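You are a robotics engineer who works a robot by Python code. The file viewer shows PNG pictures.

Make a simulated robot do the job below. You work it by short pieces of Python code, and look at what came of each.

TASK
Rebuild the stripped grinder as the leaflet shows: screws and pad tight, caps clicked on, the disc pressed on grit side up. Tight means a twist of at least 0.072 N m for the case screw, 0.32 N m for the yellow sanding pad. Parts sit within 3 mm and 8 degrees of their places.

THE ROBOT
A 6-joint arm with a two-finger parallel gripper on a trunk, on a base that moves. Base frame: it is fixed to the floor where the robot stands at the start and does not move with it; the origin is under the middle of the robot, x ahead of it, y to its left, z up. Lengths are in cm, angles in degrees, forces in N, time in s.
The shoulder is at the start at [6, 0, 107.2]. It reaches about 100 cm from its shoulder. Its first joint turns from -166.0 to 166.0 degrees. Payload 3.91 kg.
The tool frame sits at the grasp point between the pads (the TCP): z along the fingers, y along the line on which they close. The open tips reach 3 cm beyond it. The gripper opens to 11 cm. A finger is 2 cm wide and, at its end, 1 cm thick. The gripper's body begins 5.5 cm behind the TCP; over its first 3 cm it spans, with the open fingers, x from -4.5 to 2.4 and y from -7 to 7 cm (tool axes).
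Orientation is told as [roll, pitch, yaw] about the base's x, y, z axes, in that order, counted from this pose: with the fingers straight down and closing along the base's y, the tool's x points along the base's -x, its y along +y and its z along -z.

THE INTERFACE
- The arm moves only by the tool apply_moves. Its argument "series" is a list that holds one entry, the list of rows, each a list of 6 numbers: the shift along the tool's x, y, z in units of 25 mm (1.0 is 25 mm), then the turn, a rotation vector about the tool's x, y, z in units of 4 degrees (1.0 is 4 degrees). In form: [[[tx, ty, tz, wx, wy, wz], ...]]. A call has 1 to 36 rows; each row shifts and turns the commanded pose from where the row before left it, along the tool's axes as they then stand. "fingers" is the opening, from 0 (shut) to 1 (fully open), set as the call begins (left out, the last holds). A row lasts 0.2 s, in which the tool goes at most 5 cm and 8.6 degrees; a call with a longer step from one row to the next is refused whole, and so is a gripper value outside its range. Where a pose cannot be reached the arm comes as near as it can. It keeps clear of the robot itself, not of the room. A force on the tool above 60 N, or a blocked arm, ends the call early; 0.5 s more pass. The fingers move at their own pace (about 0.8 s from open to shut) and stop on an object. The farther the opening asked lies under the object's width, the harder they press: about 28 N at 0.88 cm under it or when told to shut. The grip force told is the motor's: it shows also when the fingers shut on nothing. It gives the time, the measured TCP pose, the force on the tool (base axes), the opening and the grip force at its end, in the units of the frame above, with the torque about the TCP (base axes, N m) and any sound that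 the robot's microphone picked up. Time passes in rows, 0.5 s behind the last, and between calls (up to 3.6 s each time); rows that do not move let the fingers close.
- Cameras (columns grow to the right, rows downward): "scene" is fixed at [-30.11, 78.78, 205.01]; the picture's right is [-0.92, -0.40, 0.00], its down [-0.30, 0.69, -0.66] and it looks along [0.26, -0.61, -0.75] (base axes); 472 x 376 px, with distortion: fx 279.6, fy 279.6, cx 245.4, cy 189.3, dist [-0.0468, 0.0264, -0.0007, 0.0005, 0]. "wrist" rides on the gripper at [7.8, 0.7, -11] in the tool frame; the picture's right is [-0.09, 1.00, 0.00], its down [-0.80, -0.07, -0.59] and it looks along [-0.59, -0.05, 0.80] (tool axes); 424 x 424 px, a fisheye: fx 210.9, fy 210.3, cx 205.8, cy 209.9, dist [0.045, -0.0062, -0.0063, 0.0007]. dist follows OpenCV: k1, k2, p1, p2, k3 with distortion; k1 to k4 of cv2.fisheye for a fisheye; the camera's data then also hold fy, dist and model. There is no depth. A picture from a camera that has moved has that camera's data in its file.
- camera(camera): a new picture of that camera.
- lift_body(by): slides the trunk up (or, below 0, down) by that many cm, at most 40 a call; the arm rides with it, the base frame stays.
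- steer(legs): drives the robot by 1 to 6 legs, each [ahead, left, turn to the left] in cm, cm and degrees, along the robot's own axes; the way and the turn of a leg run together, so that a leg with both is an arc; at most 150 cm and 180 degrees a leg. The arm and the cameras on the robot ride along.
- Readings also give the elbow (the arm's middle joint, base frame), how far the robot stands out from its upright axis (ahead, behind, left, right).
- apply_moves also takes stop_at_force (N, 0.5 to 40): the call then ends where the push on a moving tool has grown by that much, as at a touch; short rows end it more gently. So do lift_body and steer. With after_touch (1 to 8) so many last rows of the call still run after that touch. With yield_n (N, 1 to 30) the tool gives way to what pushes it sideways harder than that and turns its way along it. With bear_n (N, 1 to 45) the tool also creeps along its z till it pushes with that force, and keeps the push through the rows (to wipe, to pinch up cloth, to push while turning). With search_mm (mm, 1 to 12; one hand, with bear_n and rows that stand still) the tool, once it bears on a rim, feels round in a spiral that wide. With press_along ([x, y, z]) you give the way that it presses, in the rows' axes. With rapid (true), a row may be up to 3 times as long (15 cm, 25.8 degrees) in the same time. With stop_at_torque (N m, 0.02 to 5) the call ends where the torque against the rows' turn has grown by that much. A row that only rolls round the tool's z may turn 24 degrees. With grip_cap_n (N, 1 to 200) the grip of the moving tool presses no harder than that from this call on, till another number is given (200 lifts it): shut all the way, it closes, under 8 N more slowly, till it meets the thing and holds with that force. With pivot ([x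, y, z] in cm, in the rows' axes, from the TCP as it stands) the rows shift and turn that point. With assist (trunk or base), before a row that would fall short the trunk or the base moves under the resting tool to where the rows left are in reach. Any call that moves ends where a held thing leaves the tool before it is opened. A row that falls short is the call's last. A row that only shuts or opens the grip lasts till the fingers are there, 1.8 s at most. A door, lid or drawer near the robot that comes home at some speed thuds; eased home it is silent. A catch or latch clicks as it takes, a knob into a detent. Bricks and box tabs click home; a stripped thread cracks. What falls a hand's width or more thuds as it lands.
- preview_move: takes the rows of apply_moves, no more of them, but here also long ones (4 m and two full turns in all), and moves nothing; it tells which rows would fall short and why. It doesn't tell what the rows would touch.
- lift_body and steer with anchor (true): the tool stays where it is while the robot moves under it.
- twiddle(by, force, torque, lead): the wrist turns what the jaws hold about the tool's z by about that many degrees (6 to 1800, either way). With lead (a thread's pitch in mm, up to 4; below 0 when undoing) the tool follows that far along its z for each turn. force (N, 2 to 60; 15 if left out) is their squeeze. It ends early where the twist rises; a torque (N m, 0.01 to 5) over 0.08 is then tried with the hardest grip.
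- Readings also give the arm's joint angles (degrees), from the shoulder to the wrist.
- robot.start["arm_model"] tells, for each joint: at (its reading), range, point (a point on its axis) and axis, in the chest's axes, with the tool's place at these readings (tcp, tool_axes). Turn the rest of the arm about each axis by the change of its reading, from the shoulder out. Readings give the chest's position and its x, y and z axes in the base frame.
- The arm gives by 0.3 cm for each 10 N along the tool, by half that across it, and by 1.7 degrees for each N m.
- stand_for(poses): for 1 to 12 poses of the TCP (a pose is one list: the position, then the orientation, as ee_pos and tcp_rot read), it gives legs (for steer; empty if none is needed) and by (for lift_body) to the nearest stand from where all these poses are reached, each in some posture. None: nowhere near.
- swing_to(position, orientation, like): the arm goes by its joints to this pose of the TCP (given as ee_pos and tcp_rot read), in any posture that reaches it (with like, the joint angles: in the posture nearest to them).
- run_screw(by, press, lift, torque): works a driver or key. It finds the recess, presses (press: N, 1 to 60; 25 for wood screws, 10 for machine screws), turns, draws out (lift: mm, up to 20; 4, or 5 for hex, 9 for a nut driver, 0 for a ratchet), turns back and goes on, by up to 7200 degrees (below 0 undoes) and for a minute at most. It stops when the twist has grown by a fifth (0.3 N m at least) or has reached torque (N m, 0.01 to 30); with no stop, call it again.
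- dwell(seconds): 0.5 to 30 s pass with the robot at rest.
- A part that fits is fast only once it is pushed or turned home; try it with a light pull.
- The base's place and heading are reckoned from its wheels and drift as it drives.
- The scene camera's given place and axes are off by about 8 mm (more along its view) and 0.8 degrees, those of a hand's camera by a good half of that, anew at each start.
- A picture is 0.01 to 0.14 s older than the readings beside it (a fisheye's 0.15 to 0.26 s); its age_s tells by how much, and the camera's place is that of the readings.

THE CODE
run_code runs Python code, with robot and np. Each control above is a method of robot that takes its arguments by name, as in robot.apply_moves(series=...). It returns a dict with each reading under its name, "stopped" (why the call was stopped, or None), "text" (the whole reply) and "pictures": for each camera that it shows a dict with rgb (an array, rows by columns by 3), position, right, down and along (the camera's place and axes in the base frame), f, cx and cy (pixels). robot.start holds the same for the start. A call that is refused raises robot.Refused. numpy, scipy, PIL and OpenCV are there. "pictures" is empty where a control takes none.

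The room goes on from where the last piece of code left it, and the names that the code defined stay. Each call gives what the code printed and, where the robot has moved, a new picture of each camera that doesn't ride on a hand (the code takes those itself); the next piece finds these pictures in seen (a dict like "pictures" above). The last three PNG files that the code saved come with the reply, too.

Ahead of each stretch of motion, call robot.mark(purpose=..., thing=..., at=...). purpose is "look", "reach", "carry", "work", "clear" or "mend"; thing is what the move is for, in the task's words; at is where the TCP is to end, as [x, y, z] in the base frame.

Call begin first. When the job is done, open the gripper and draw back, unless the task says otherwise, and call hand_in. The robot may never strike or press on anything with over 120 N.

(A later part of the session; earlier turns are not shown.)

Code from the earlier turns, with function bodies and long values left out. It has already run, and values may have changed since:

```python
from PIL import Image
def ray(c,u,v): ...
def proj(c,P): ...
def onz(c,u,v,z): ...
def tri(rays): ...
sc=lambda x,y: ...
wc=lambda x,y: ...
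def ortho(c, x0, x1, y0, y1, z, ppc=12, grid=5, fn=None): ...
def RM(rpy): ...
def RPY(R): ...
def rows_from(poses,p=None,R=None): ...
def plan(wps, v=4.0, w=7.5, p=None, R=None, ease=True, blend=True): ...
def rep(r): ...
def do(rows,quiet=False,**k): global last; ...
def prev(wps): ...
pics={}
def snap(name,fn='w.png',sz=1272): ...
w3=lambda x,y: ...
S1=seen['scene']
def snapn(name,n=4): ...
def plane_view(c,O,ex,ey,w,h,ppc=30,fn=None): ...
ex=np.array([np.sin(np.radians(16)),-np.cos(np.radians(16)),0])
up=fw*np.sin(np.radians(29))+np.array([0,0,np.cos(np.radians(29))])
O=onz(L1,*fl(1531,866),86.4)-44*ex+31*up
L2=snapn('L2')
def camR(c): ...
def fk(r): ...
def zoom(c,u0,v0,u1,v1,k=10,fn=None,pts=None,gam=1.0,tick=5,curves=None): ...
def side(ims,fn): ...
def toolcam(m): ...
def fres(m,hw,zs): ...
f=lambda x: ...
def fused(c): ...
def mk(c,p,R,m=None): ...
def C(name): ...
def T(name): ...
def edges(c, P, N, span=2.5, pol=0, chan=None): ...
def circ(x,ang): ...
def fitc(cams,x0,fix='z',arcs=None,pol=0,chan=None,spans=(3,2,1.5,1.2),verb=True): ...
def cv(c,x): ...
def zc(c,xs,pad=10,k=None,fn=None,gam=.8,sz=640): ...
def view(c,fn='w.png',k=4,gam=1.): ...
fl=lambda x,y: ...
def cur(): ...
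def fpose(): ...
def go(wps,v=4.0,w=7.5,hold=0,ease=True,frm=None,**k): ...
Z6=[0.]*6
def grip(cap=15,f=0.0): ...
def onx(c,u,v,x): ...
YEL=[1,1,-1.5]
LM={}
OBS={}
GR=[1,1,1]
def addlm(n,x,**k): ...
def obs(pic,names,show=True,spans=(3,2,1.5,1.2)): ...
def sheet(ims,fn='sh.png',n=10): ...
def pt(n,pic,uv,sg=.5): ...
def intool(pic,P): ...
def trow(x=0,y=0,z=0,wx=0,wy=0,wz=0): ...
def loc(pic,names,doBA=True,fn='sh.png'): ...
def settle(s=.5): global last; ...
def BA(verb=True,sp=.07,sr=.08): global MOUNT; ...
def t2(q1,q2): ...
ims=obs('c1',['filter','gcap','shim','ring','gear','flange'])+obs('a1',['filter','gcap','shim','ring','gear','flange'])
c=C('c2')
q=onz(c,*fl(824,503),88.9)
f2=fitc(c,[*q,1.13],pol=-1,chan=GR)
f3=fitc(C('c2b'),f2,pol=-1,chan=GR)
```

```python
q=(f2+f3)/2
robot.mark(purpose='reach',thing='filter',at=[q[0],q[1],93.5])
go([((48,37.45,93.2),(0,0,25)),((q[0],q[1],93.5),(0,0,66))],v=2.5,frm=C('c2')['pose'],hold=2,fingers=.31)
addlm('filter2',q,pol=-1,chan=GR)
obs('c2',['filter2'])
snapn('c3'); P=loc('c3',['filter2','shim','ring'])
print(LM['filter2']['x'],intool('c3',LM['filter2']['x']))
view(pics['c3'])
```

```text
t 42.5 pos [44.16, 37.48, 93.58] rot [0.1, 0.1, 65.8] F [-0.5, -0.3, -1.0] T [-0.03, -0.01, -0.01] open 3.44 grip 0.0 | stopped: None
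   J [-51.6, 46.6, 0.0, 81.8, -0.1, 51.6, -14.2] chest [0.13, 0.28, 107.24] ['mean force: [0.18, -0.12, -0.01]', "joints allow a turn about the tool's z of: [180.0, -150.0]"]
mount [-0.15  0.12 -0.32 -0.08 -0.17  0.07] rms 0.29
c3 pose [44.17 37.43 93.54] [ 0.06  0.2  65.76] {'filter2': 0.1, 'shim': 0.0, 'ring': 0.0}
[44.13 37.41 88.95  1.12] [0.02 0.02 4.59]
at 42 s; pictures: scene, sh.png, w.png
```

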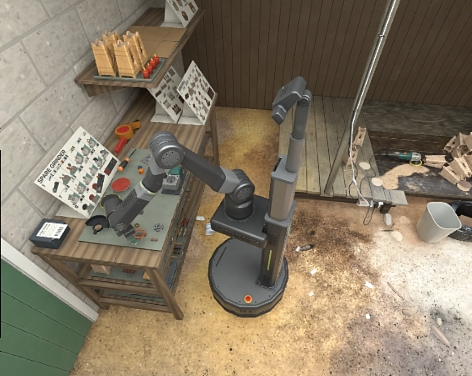

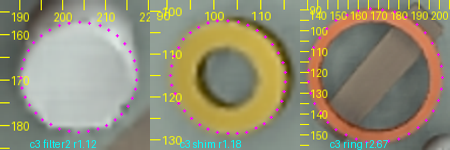

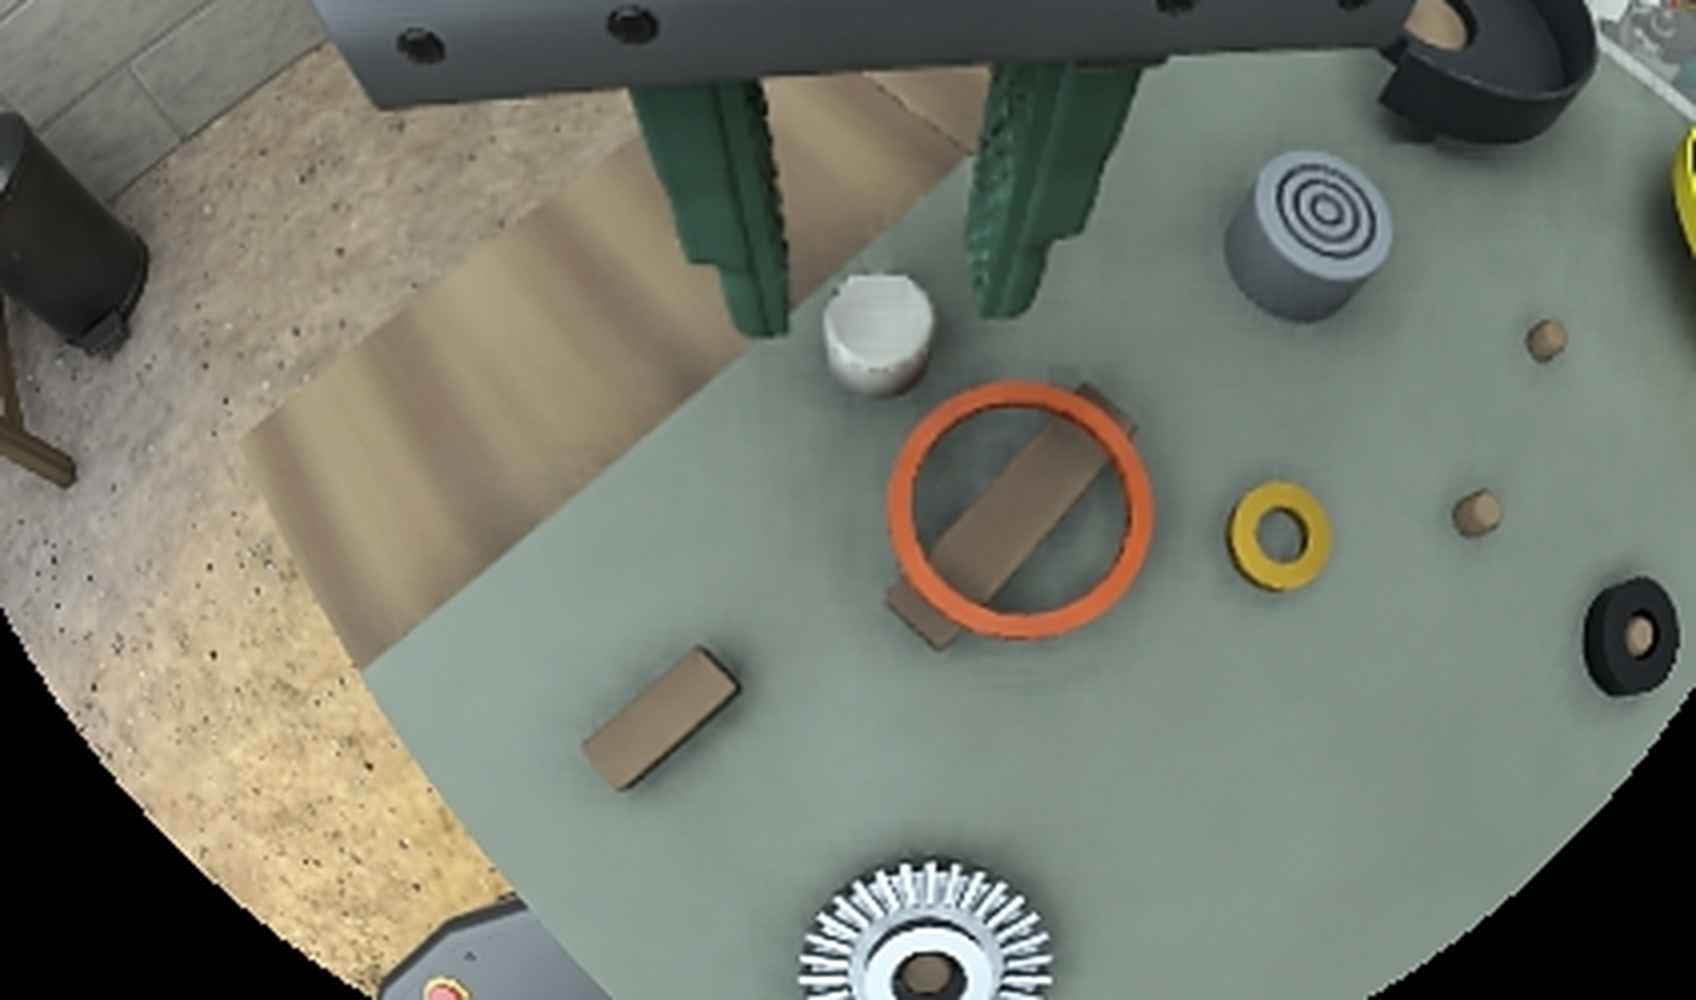

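```python
f=LM['filter2']['x']
side([ortho(C(n),f[0]-2,f[0]+2,f[1]-2,f[1]+2,88.95,ppc=110,grid=0) for n in ('c2','c3')]+[ortho(C('c1'),46.9,50.9,35.6,39.6,88.95,ppc=110,grid=0)],'z.png')
plane_view(L2,O+10*ex-4*up,ex,-up,14,9,110,'l2.png')
```

```text
at 42 s; pictures: z.png, l2.png
```

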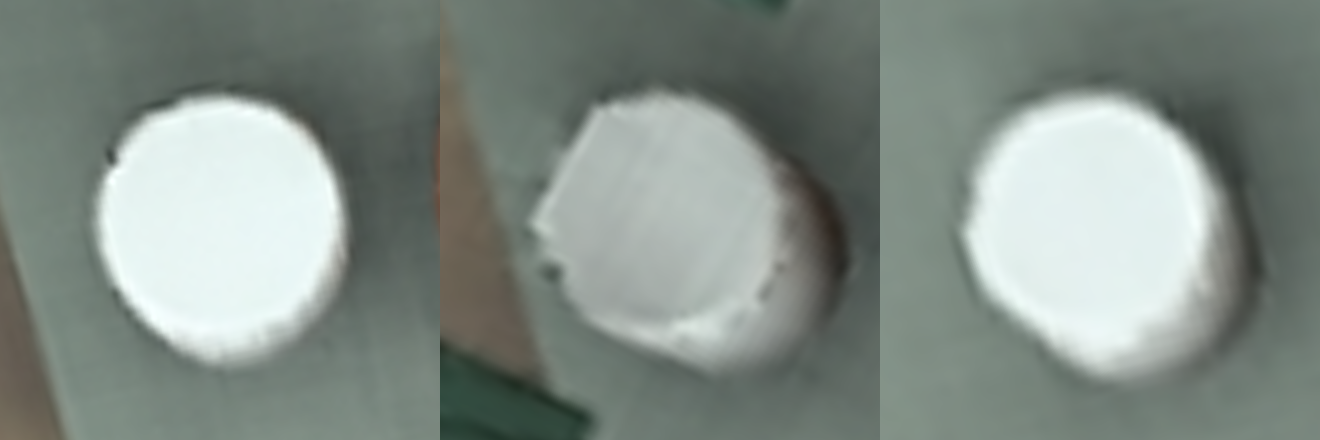

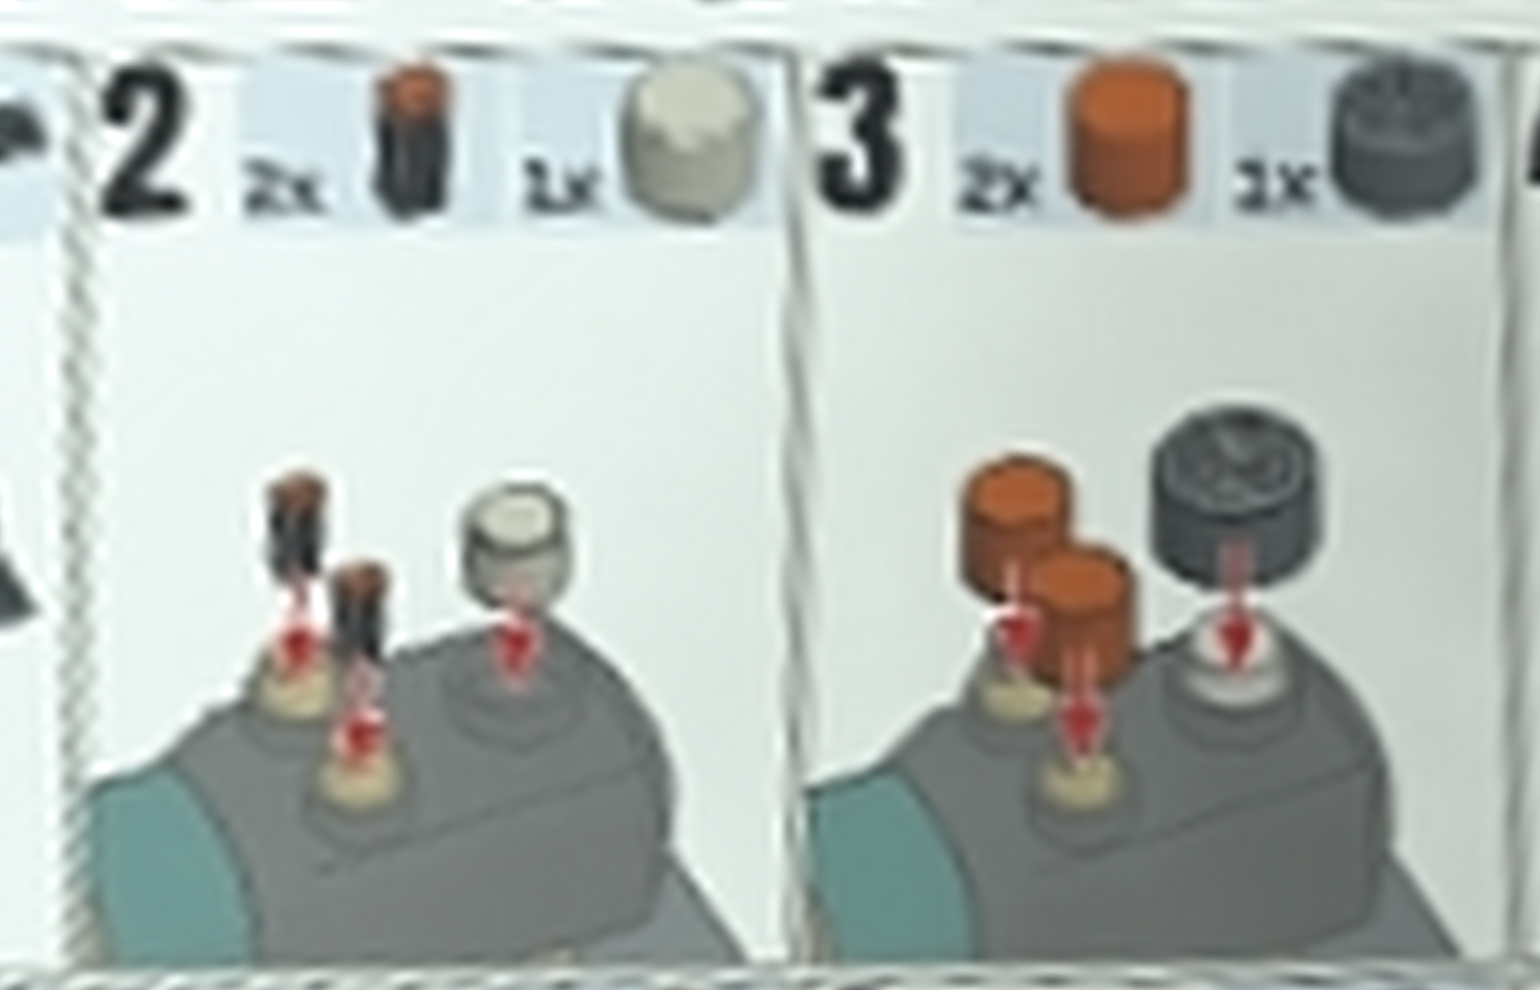

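```python
robot.mark(purpose='reach',thing='filter',at=[f[0],f[1],91.15])
go([((f[0],f[1],91.15),(0,0,66))],v=1.5,frm=C('c3')['pose'])
grip(10)
se=LM['seat']['x']
robot.mark(purpose='carry',thing='filter',at=[se[0],se[1],101])
go([((f[0]+.3,f[1]-.5,95),(0,0,66)),((49,20,104),(0,0,50)),((53,-18,104.2),(0,0,18)),((se[0],se[1],103),(0,0,16.3)),((se[0],se[1],101),(0,0,16.3))],v=4.6,hold=2)
snapn('c4'); P=loc('c4',['H1','H2','H3','H4','cap1'])
view(pics['c4'])
zoom(pics['c4'],170,125,245,210,10,'z.png',gam=.6,curves=[cv(C('c4'),LM['seat']['x'])])
```

```text
t 43.5 pos [44.16, 37.42, 91.19] rot [0.1, 0.1, 65.8] F [0.1, -0.3, -0.2] T [0.02, 0.03, 0.04] open 3.44 grip 0.1 | stopped: None
   J [-51.5, 48.9, 0.0, 82.3, 0.0, 48.8, -14.2] chest [0.14, 0.28, 107.24] ["joints allow a turn about the tool's z of: [180.0, -150.0]"]
t 45.0 pos [44.08, 37.61, 91.15] rot [0.2, -0.1, 65.9] F [-0.7, -0.3, -0.6] T [0.01, -0.02, 0.03] open 2.25 grip 8.9 | stopped: None
   J [-51.5, 48.9, 0.0, 82.3, 0.2, 48.7, -14.5] chest [0.13, 0.28, 107.24] ['mean force: [0.11, 0.01, 0.17]', "joints allow a turn about the tool's z of: [180.0, -150.0]"]
t 49.7 pos [53.59, -22.61, 100.96] rot [0.3, -0.2, 16.4] F [1.2, 0.7, 0.9] T [0.0, 0.01, 0.04] open 2.25 grip 7.9 | stopped: None
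   J [18.4, 39.3, 0.0, 80.4, 0.3, 60.2, -35.0] chest [0.14, -0.14, 107.11] ['mean force: [0.24, 0.0, -0.07]', "joints allow a turn about the tool's z of: [200.0, -130.0]"]
mount [-0.16  0.14 -0.31 -0.03 -0.18  0.12] rms 0.3
c4 pose [ 53.65 -22.64 100.81] [ 0.27 -0.21 16.33] {'H1': 0.1, 'H2': 0.0, 'H3': 0.1, 'H4': 0.1, 'cap1': 0.1}
at 50 s; pictures: scene, sh.png, w.png, z.png
```

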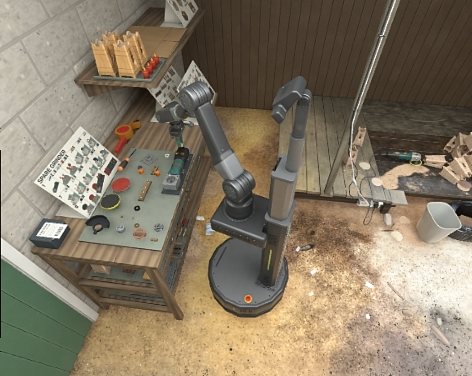

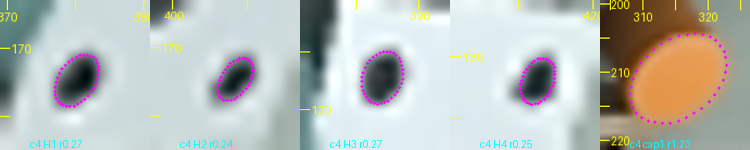

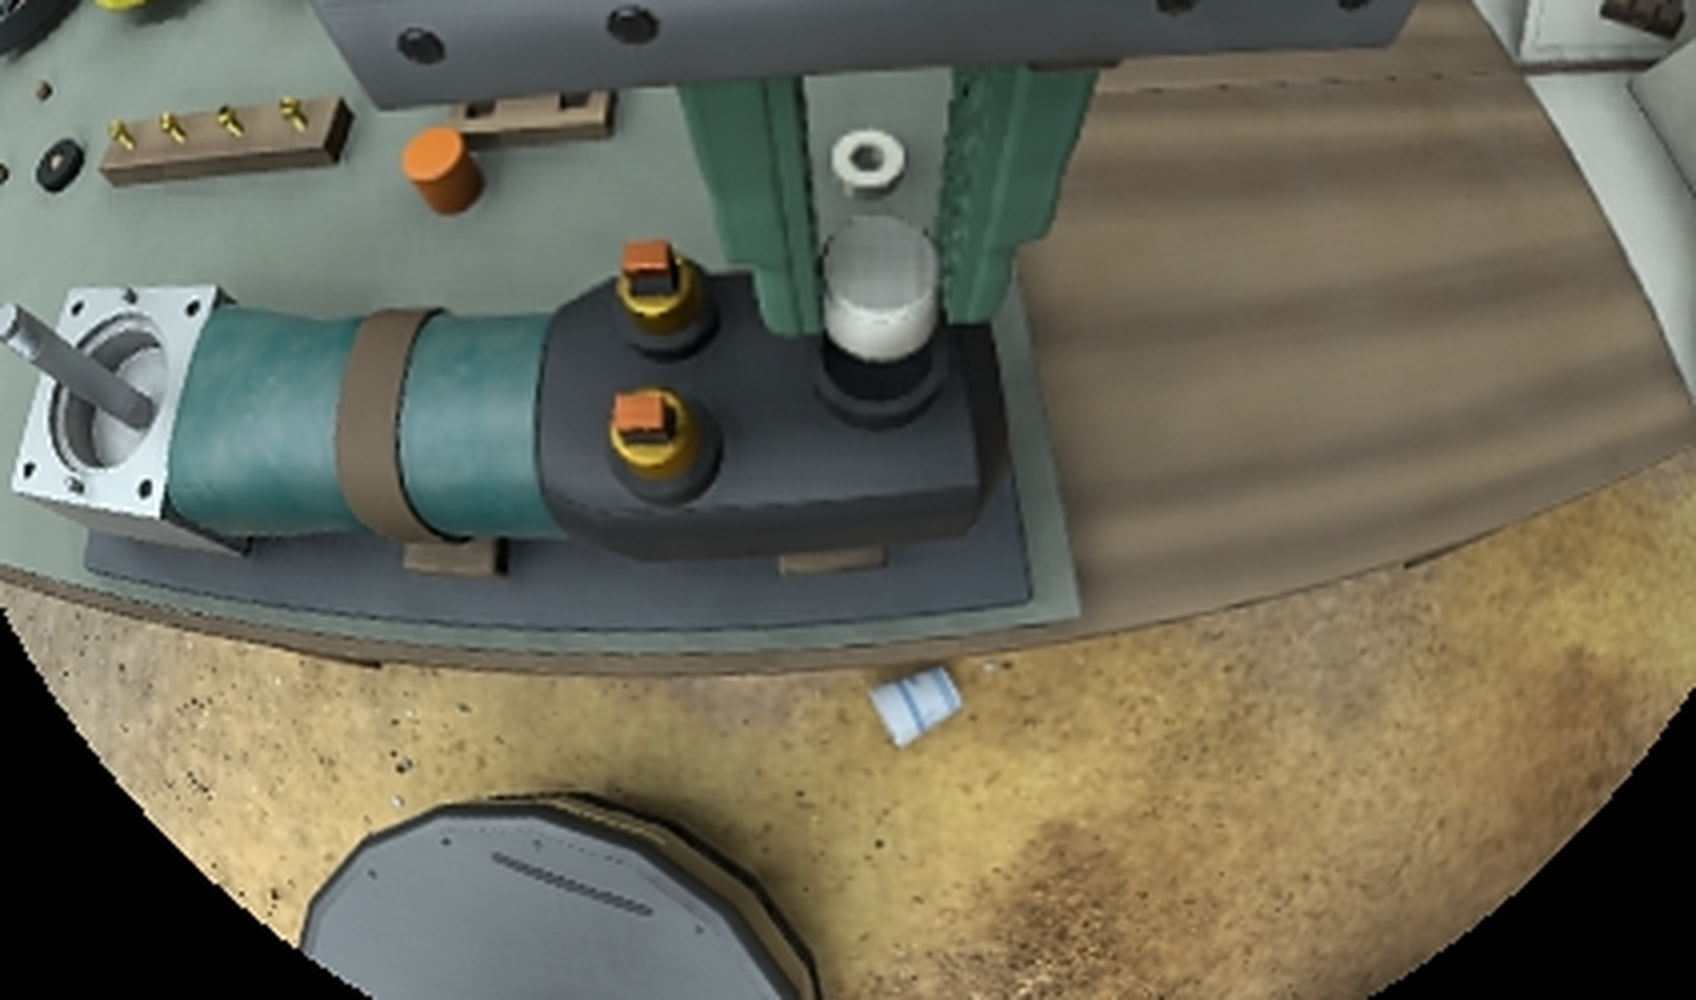

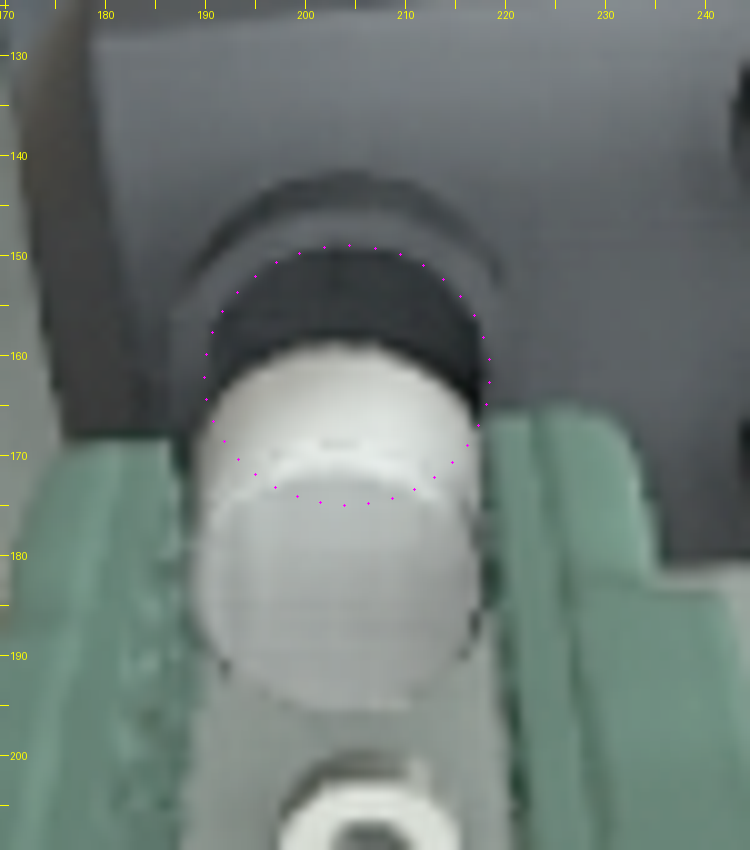

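```python
Tb=T('c4')
fb=fitc(Tb,[0,0,4.35,1.13],fix='zr',arcs=[(-60,60)],pol=-1,chan=GR)
ds=intool('c4',LM['seat']['x']); st=fitc(Tb,[*ds,1.24],fix='zr',arcs=[(-70,70)],pol=1,chan=GR)
print(ds,st,fb)
```

```text
circle [-0.06, -0.049, 4.35, 1.13] med res px 0.11
circle [0.2, 0.041, 5.746, 1.24] med res px 0.11
[0.18 0.05 5.75] [0.2  0.04 5.75 1.24] [-0.06 -0.05  4.35  1.13]
at 50 s; pictures: none, as the robot has not moved
```

```python
robot.mark(purpose='carry',thing='filter',at=[53.5,-22.65,98.5])
r=do([trow(.19,.08,.5),trow(0,0,.4)]+[trow(0,0,.25)]*7,stop_at_force=4)
snapn('c5'); zoom(pics['c5'],170,130,245,215,9,'z.png',gam=.6)
```

```text
t 52.3 pos [53.4, -22.65, 98.44] rot [0.3, -0.1, 16.4] F [0.1, 0.3, 0.6] T [0.0, 0.03, 0.0] open 2.25 grip 8.2 | stopped: stopped in row 9: the force on the tool changed by as much as was asked; the commanded pose now lies on the row's line, as far along as the tool got
   J [18.5, 41.3, 0.0, 81.7, 0.3, 56.9, -35.1] chest [0.13, -0.15, 107.1] ["joints allow a turn about the tool's z of: [200.0, -130.0]", "stopped in row 9: the force on the tool changed by as much as was asked; the commanded pose now lies on the row's line, as far along as the tool got"]
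at 52 s; pictures: scene, z.png
```

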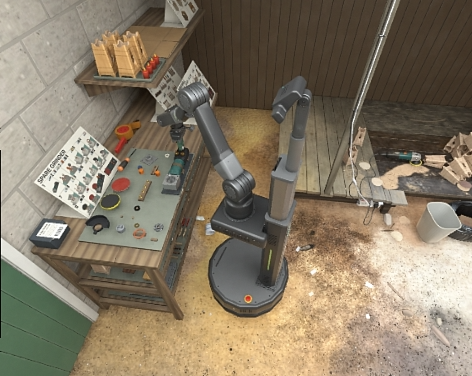

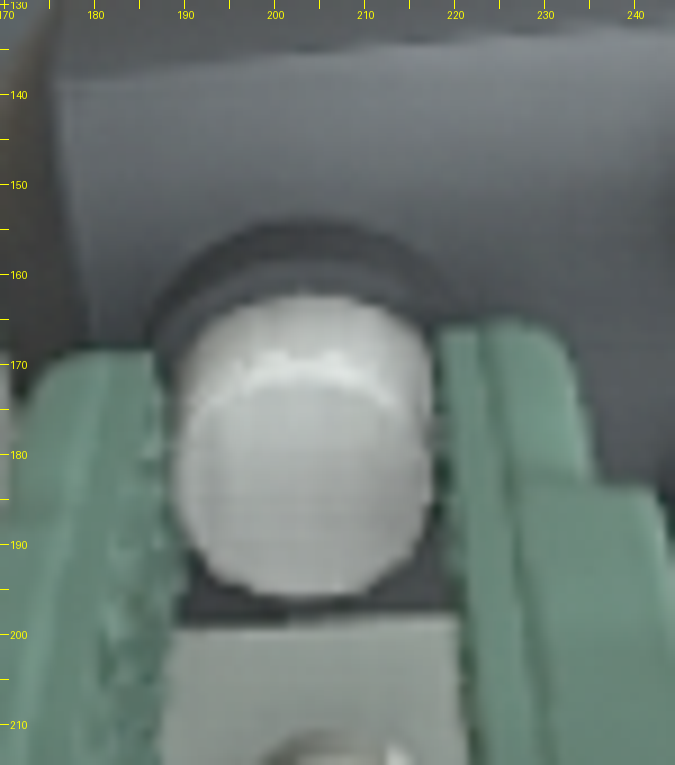

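```python
robot.mark(purpose='clear',thing='filter',at=[53.4,-22.65,102])
do([Z6],fingers=.33)
q=LM['cap1']['x']
robot.mark(purpose='reach',thing='orange cap',at=[q[0],q[1],93.6])
go([((53.5,-22.6,101.5),(0,0,16.3)),((58,-16,102),(0,0,16.3)),((q[0],q[1]-1,97.5),(0,0,16.3)),((q[0],q[1],93.6),(0,0,16.3))],v=3.8,hold=2)
snapn('d1'); P=loc('d1',['H1','H2','cap1','spacer'])
print(LM['cap1']['x'],intool('d1',LM['cap1']['x']))
view(pics['d1'])
```

```text
t 52.8 pos [53.37, -22.66, 98.46] rot [0.4, -0.1, 16.4] F [-0.3, -0.5, 0.0] T [-0.03, 0.0, 0.03] open 3.66 grip 0.0 | stopped: None
   J [18.6, 41.2, 0.0, 81.7, 0.3, 57.0, -35.1] chest [0.14, -0.14, 107.11] ['mean force: [0.15, 0.05, -0.03]', "joints allow a turn about the tool's z of: [200.0, -130.0]"]
t 55.7 pos [59.78, -4.54, 93.58] rot [-0.2, -0.1, 16.4] F [0.0, -0.4, 0.2] T [-0.02, -0.02, 0.0] open 3.66 grip 0.1 | stopped: None
   J [-2.1, 46.9, 0.0, 80.9, -0.2, 51.9, -14.1] chest [0.21, -0.03, 107.11] ['mean force: [0.07, 0.16, -0.21]', "joints allow a turn about the tool's z of: [180.0, -150.0]"]
mount [-0.16  0.15 -0.31 -0.   -0.17  0.13] rms 0.31
d1 pose [59.83 -4.41 93.59] [-0.22 -0.09 16.36] {'H1': 0.1, 'H2': 0.1, 'cap1': 0.1, 'spacer': 0.0}
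[59.94 -4.61 89.26  1.2 ] [-0.04 -0.21  4.33]
at 56 s; pictures: scene, sh.png, w.png
```

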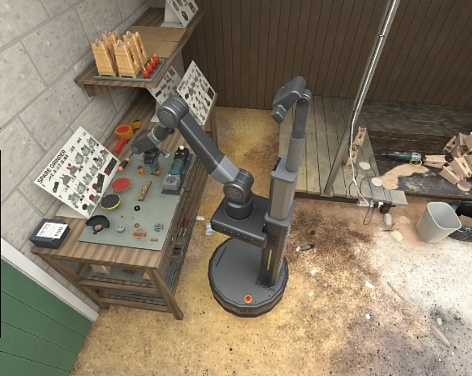

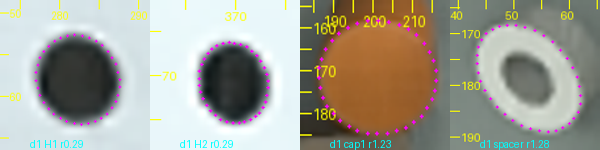

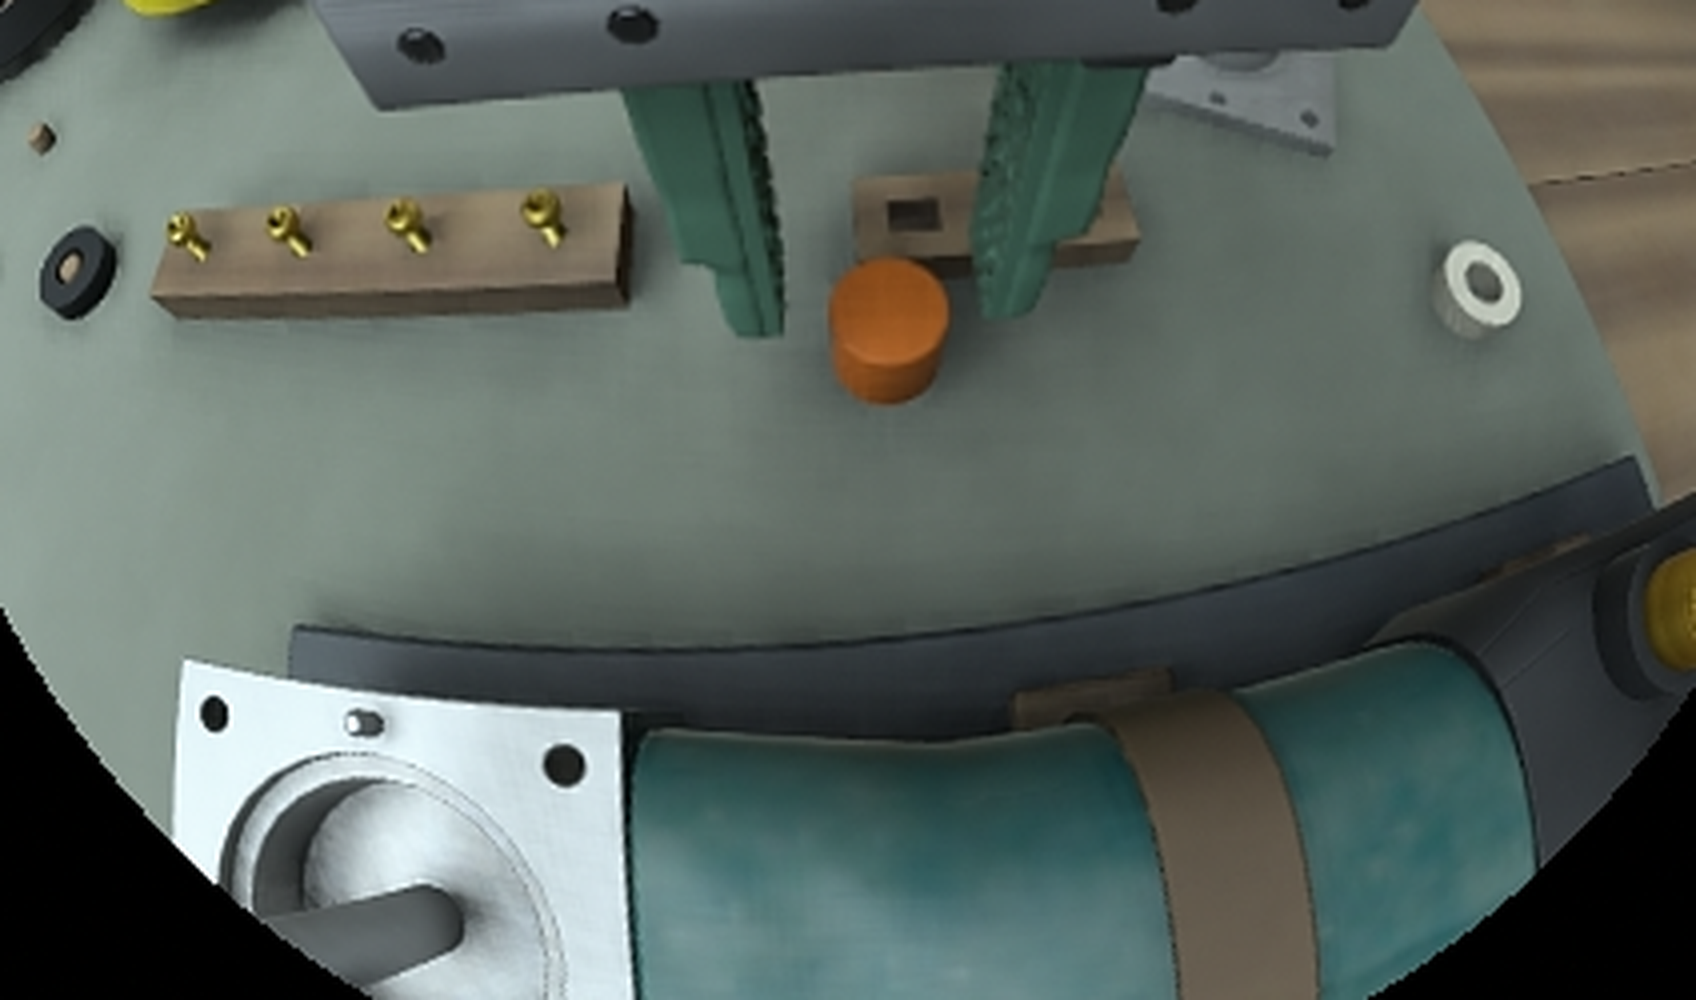

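```python
q=LM['cap1']['x'].copy()
robot.mark(purpose='reach',thing='orange cap',at=[q[0],q[1],90.7])
go([((q[0],q[1],90.7),(0,0,16.3))],v=1.6,frm=P)
grip(30)
h1=LM['h1']['x']
robot.mark(purpose='carry',thing='orange cap',at=[h1[0],h1[1],102])
go([((q[0],q[1],94),(0,0,16.3)),((58.5,-10,102),(0,0,16.3)),((h1[0],h1[1],102.3),(0,0,16.3))],v=3.8,hold=2)
snapn('d2'); P=loc('d2',['H1','H2','H3','H4'])
view(pics['d2'])
zoom(pics['d2'],170,105,245,215,9,'z.png',gam=.6,curves=[cv(C('d2'),[*LM[n]['x'][:3],.82]) for n in('h1','h2')])
```

```text
t 57.0 pos [59.91, -4.75, 90.64] rot [-0.2, -0.1, 16.4] F [0.1, 0.1, -0.2] T [0.02, 0.01, -0.02] open 3.66 grip 0.1 | stopped: None
   J [-1.9, 50.0, 0.0, 81.2, -0.2, 48.6, -14.3] chest [0.22, -0.02, 107.11] ["joints allow a turn about the tool's z of: [180.0, -150.0]"]
t 57.7 pos [59.95, -4.73, 90.66] rot [-0.2, -0.1, 16.4] F [-0.4, -0.7, 1.1] T [-0.06, 0.0, 0.02] open 2.37 grip 27.4 | stopped: None
   J [-2.0, 50.0, 0.0, 81.0, -0.3, 48.8, -14.2] chest [0.2, -0.02, 107.11] ['mean force: [-0.05, -0.09, 0.48]', "joints allow a turn about the tool's z of: [180.0, -150.0]"]
t 60.0 pos [53.83, -17.77, 102.33] rot [0.3, 0.1, 16.4] F [-0.1, 0.3, 0.5] T [0.02, -0.01, 0.0] open 2.37 grip 28.0 | stopped: None
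   J [13.0, 36.4, 0.0, 82.9, 0.3, 60.8, -29.5] chest [0.18, -0.07, 107.11] ['mean force: [0.09, -0.37, -0.39]', "joints allow a turn about the tool's z of: [200.0, -140.0]"]
mount [-0.15  0.16 -0.31 -0.   -0.2   0.15] rms 0.32
d2 pose [ 53.86 -17.68 102.26] [ 0.37  0.06 16.34] {'H1': 0.1, 'H2': 0.1, 'H3': 0.0, 'H4': 0.1}
at 60 s; pictures: scene, sh.png, w.png, z.png
```

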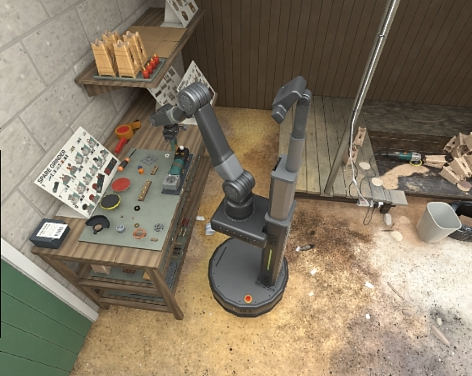

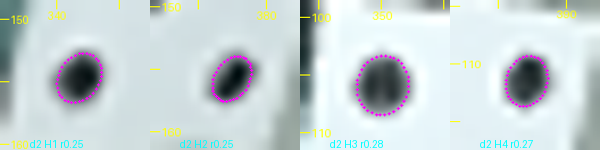

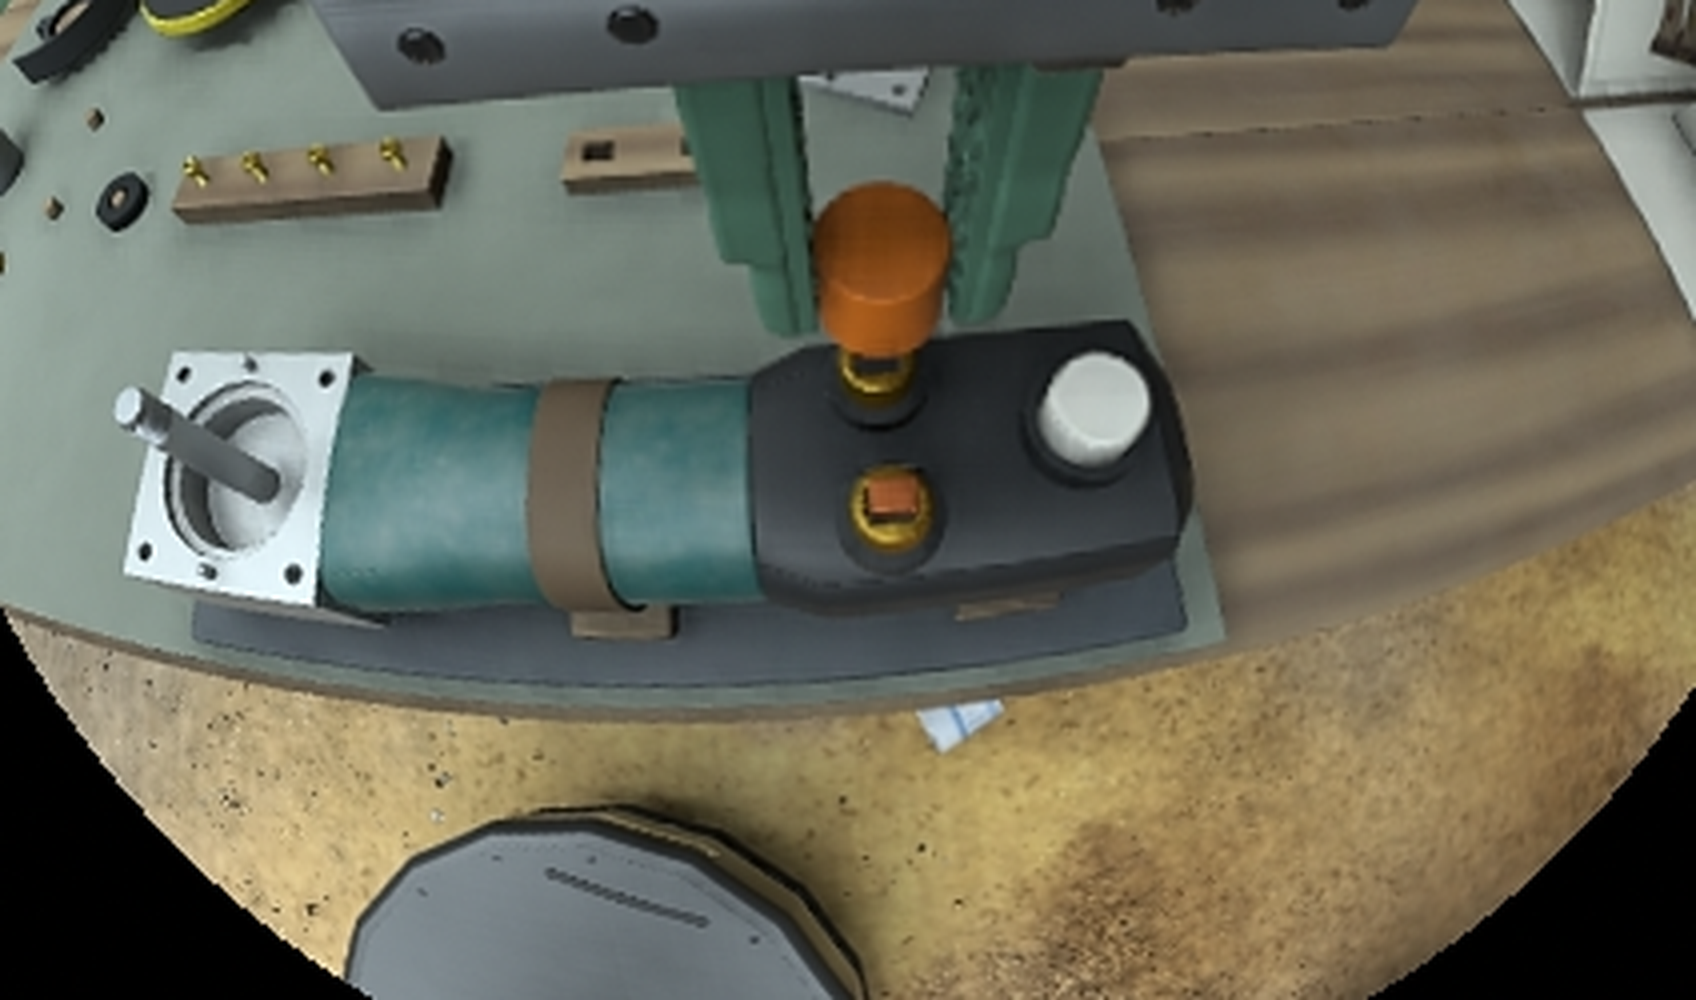

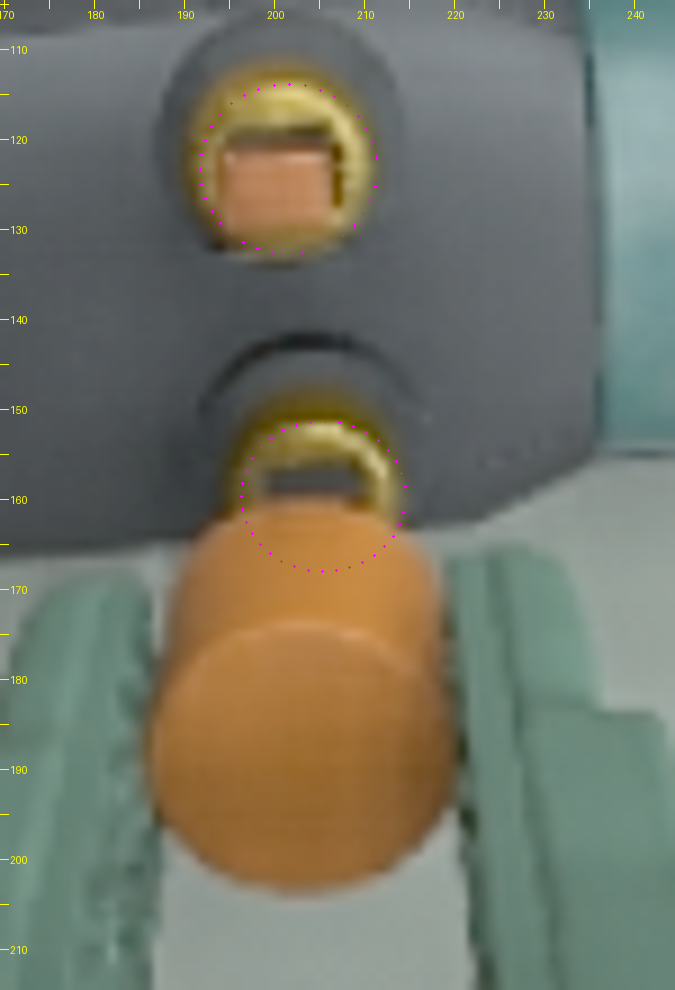

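```python
pt('h1','d2',(204.6,159.7),.4); pt('h2','d2',(200.7,123.2),.4); BA(verb=False)
Tb=T('d2')
ct=fitc(Tb,[0,0,1.4,1.23],fix='z',arcs=[(-40,40),(120,240)],pol=0)
cb=fitc(Tb,[0,0,3.85,1.23],fix='zr',arcs=[(-60,-25),(25,60)],pol=0)
print(intool('d2',LM['h1']['x']),C('d2')['pose'][0],RPY(C('d2')['pose'][1]))
zc(Tb,[ct,cb],fn='z.png')
```

```text
mount [-0.15  0.16 -0.31  0.   -0.19  0.15] rms 0.33
circle [-0.001, -0.04, 1.4, 1.219] med res px 0.18
circle [0.005, -0.028, 3.85, 1.23] med res px 0.08
[0.19 0.09 6.31] [ 53.86 -17.64 102.23] [ 0.36  0.06 16.35]
at 60 s; pictures: z.png
```

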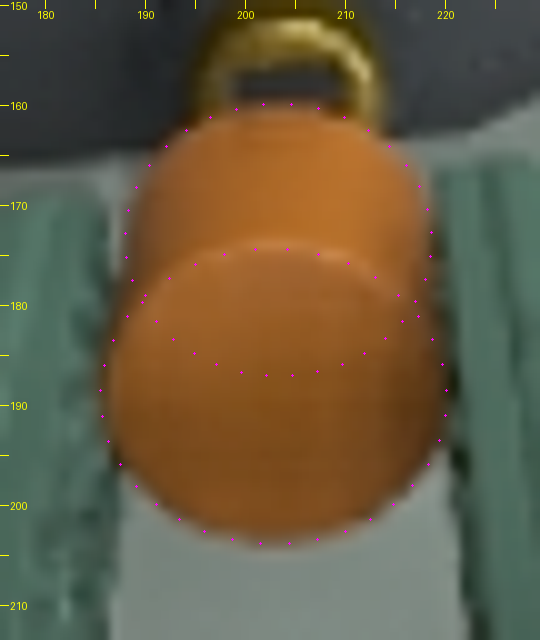

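```python
robot.mark(purpose='carry',thing='orange cap',at=[53.7,-17.55,98.8])
r=do([trow(.16,.11,.5)]+[trow(0,0,.5)]*3+[trow(0,0,.25)]*7,stop_at_force=6)
snapn('d3'); zoom(pics['d3'],170,115,245,215,9,'z.png',gam=.6)
```

```text
t 62.3 pos [53.52, -17.53, 99.73] rot [0.3, 0.1, 16.4] F [0.6, 0.0, -0.4] T [-0.03, -0.04, 0.01] open 2.37 grip 28.3 | stopped: stopped in row 9: the force on the tool changed by as much as was asked; the commanded pose now lies on the row's line, as far along as the tool got
   J [13.0, 38.3, 0.0, 84.6, 0.3, 57.2, -29.6] chest [0.18, -0.07, 107.1] ["joints allow a turn about the tool's z of: [200.0, -140.0]", "stopped in row 9: the force on the tool changed by as much as was asked; the commanded pose now lies on the row's line, as far along as the tool got"]
at 62 s; pictures: scene, z.png
```

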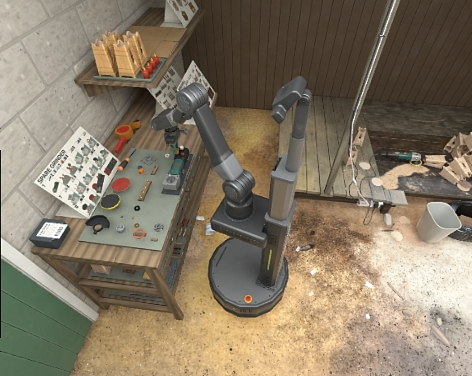

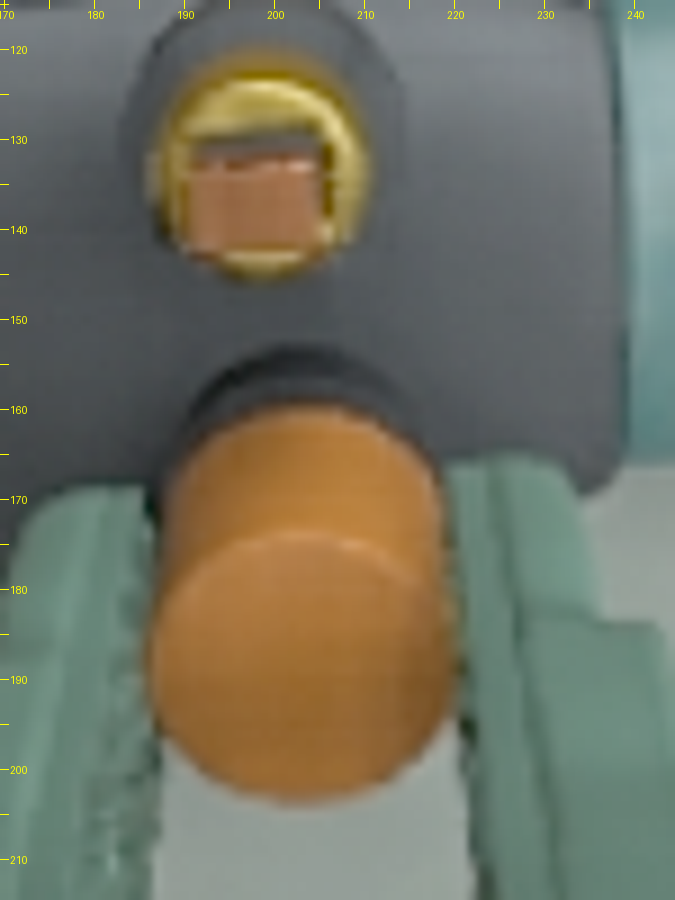

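```python
pt('h2','d3',(198.4,134.1),.4)
P=loc('d3',['H1','H2','H3','H4'])
print(intool('d3',LM['h1']['x']),LM['h1']['x'],LM['h2']['x'])
```

```text
mount [-0.15  0.16 -0.31  0.01 -0.2   0.16] rms 0.32
d3 pose [ 53.61 -17.54  99.65] [ 0.35  0.01 16.36] {'h2': 0.0, 'H1': 0.1, 'H2': 0.0, 'H3': 0.1, 'H4': 0.0}
[-0.   -0.05  3.72] [ 53.62 -17.56  95.93   0.  ] [ 50.41 -18.53  95.87   0.  ]
at 62 s; pictures: sh.png
```

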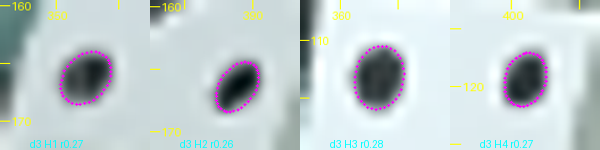

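```python
robot.mark(purpose='work',thing='orange cap',at=[53.65,-17.55,98.8])
r=do([Z6]*6,bear_n=20,search_mm=3)
snapn('d4'); zoom(pics['d4'],170,115,245,215,9,'z.png',gam=.6)
```

```text
t 73.9 pos [53.55, -17.55, 98.67] rot [0.2, 0.0, 15.9] F [-2.7, 2.2, 3.3] T [0.02, 0.05, 0.0] open 2.37 grip 27.6 | stopped: stopped in row 6: it sank and bears again, or is held from two sides; the commanded pose is now the measured one
   J [12.9, 39.3, 0.0, 85.0, 0.1, 55.6, -28.9] chest [0.02, -0.15, 107.22] ['mean force: [0.49, -0.1, 8.05]', "joints allow a turn about the tool's z of: [200.0, -140.0]", 'the tool went since the first touch: [0.12, -0.01, -1.05]', 'heard: snap', 'stopped in row 6: it sank and bears again, or is held from two sides; the commanded pose is now the measured one']
at 74 s; pictures: scene, z.png
```

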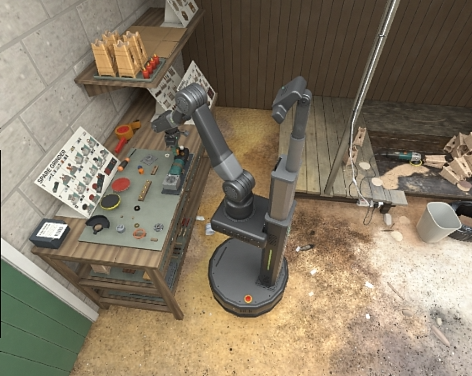

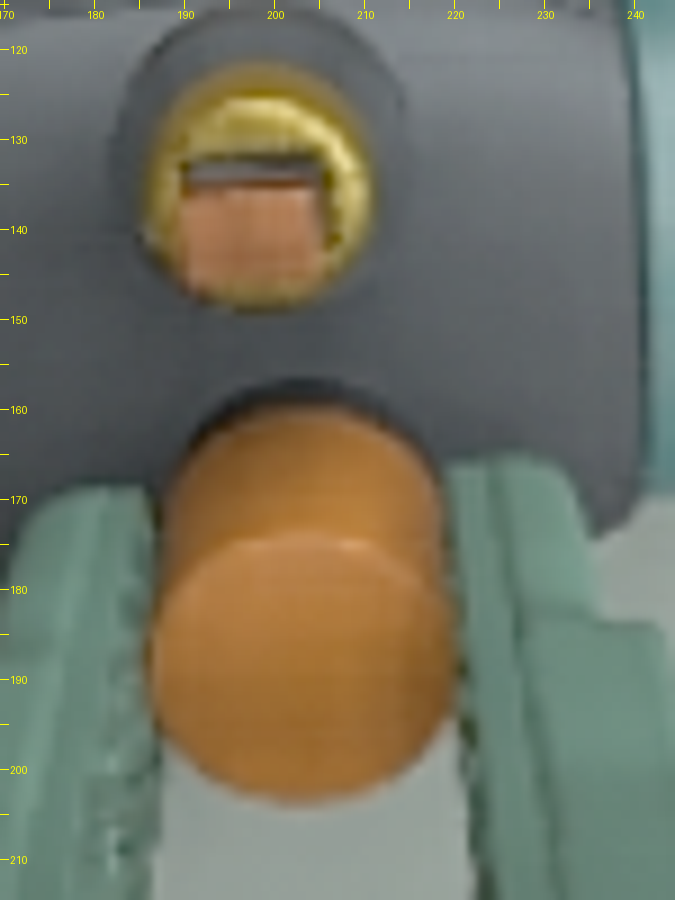

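```python
robot.mark(purpose='work',thing='orange cap',at=[53.55,-17.55,98.8])
r=do([trow(0,0,-.07)]*3+[Z6]*3)
```

```text
t 75.1 pos [53.55, -17.55, 98.67] rot [0.2, 0.0, 15.9] F [-2.2, 0.7, -1.1] T [0.0, -0.01, -0.02] open 2.37 grip 27.7 | stopped: None
   J [12.9, 39.3, 0.0, 85.1, 0.1, 55.6, -28.8] chest [0.06, -0.16, 107.25] ['mean force: [-2.44, 1.85, -1.89]', "joints allow a turn about the tool's z of: [200.0, -140.0]"]
at 75 s; pictures: scene
```

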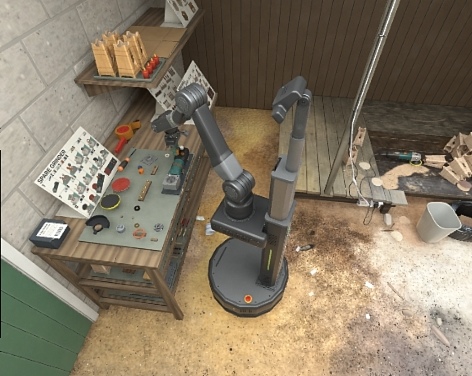

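```python
robot.mark(purpose='clear',thing='orange cap',at=[53.55,-17.55,102])
do([Z6],fingers=.33)
q=LM['cap2']['x']
robot.mark(purpose='reach',thing='orange cap',at=[q[0],q[1],93.6])
go([((53.6,-17.55,101.6),(0,0,16.3)),((59,-13,102),(0,0,16.3)),((q[0]-1,q[1]-1,97),(0,0,16.3)),((q[0],q[1],93.6),(0,0,16.3))],v=4,hold=2)
snapn('d5'); P=loc('d5',['cap2','spacer','cv1'])
print(LM['cap2']['x'],intool('d5',LM['cap2']['x']))
view(pics['d5'])
```

```text
t 75.9 pos [53.77, -17.59, 98.78] rot [0.2, 0.0, 15.9] F [-0.5, 0.8, 0.2] T [-0.01, -0.05, -0.02] open 3.58 grip 0.1 | stopped: None
   J [12.9, 39.3, 0.0, 84.8, 0.1, 55.9, -28.9] chest [0.22, -0.14, 107.32] ['mean force: [-1.43, 1.02, -0.61]', "joints allow a turn about the tool's z of: [200.0, -140.0]"]
t 78.2 pos [69.61, -1.98, 93.93] rot [-0.4, -0.1, 16.3] F [-0.5, -0.3, 0.1] T [-0.02, 0.01, -0.02] open 3.58 grip 0.1 | stopped: None
   J [-4.1, 56.5, 0.0, 60.1, -0.3, 63.1, -12.1] chest [0.23, -0.11, 107.21] ['mean force: [0.61, 0.01, -0.25]', "joints allow a turn about the tool's z of: [180.0, -160.0]"]
mount [-0.15  0.16 -0.31  0.   -0.19  0.15] rms 0.32
d5 pose [69.7  -2.   93.83] [-0.3  -0.14 16.33] {'cap2': 0.0, 'spacer': 0.0, 'cv1': 0.1}
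[69.68 -2.16 89.15  1.2 ] [ 0.08 -0.13  4.69]
at 78 s; pictures: scene, sh.png, w.png
```

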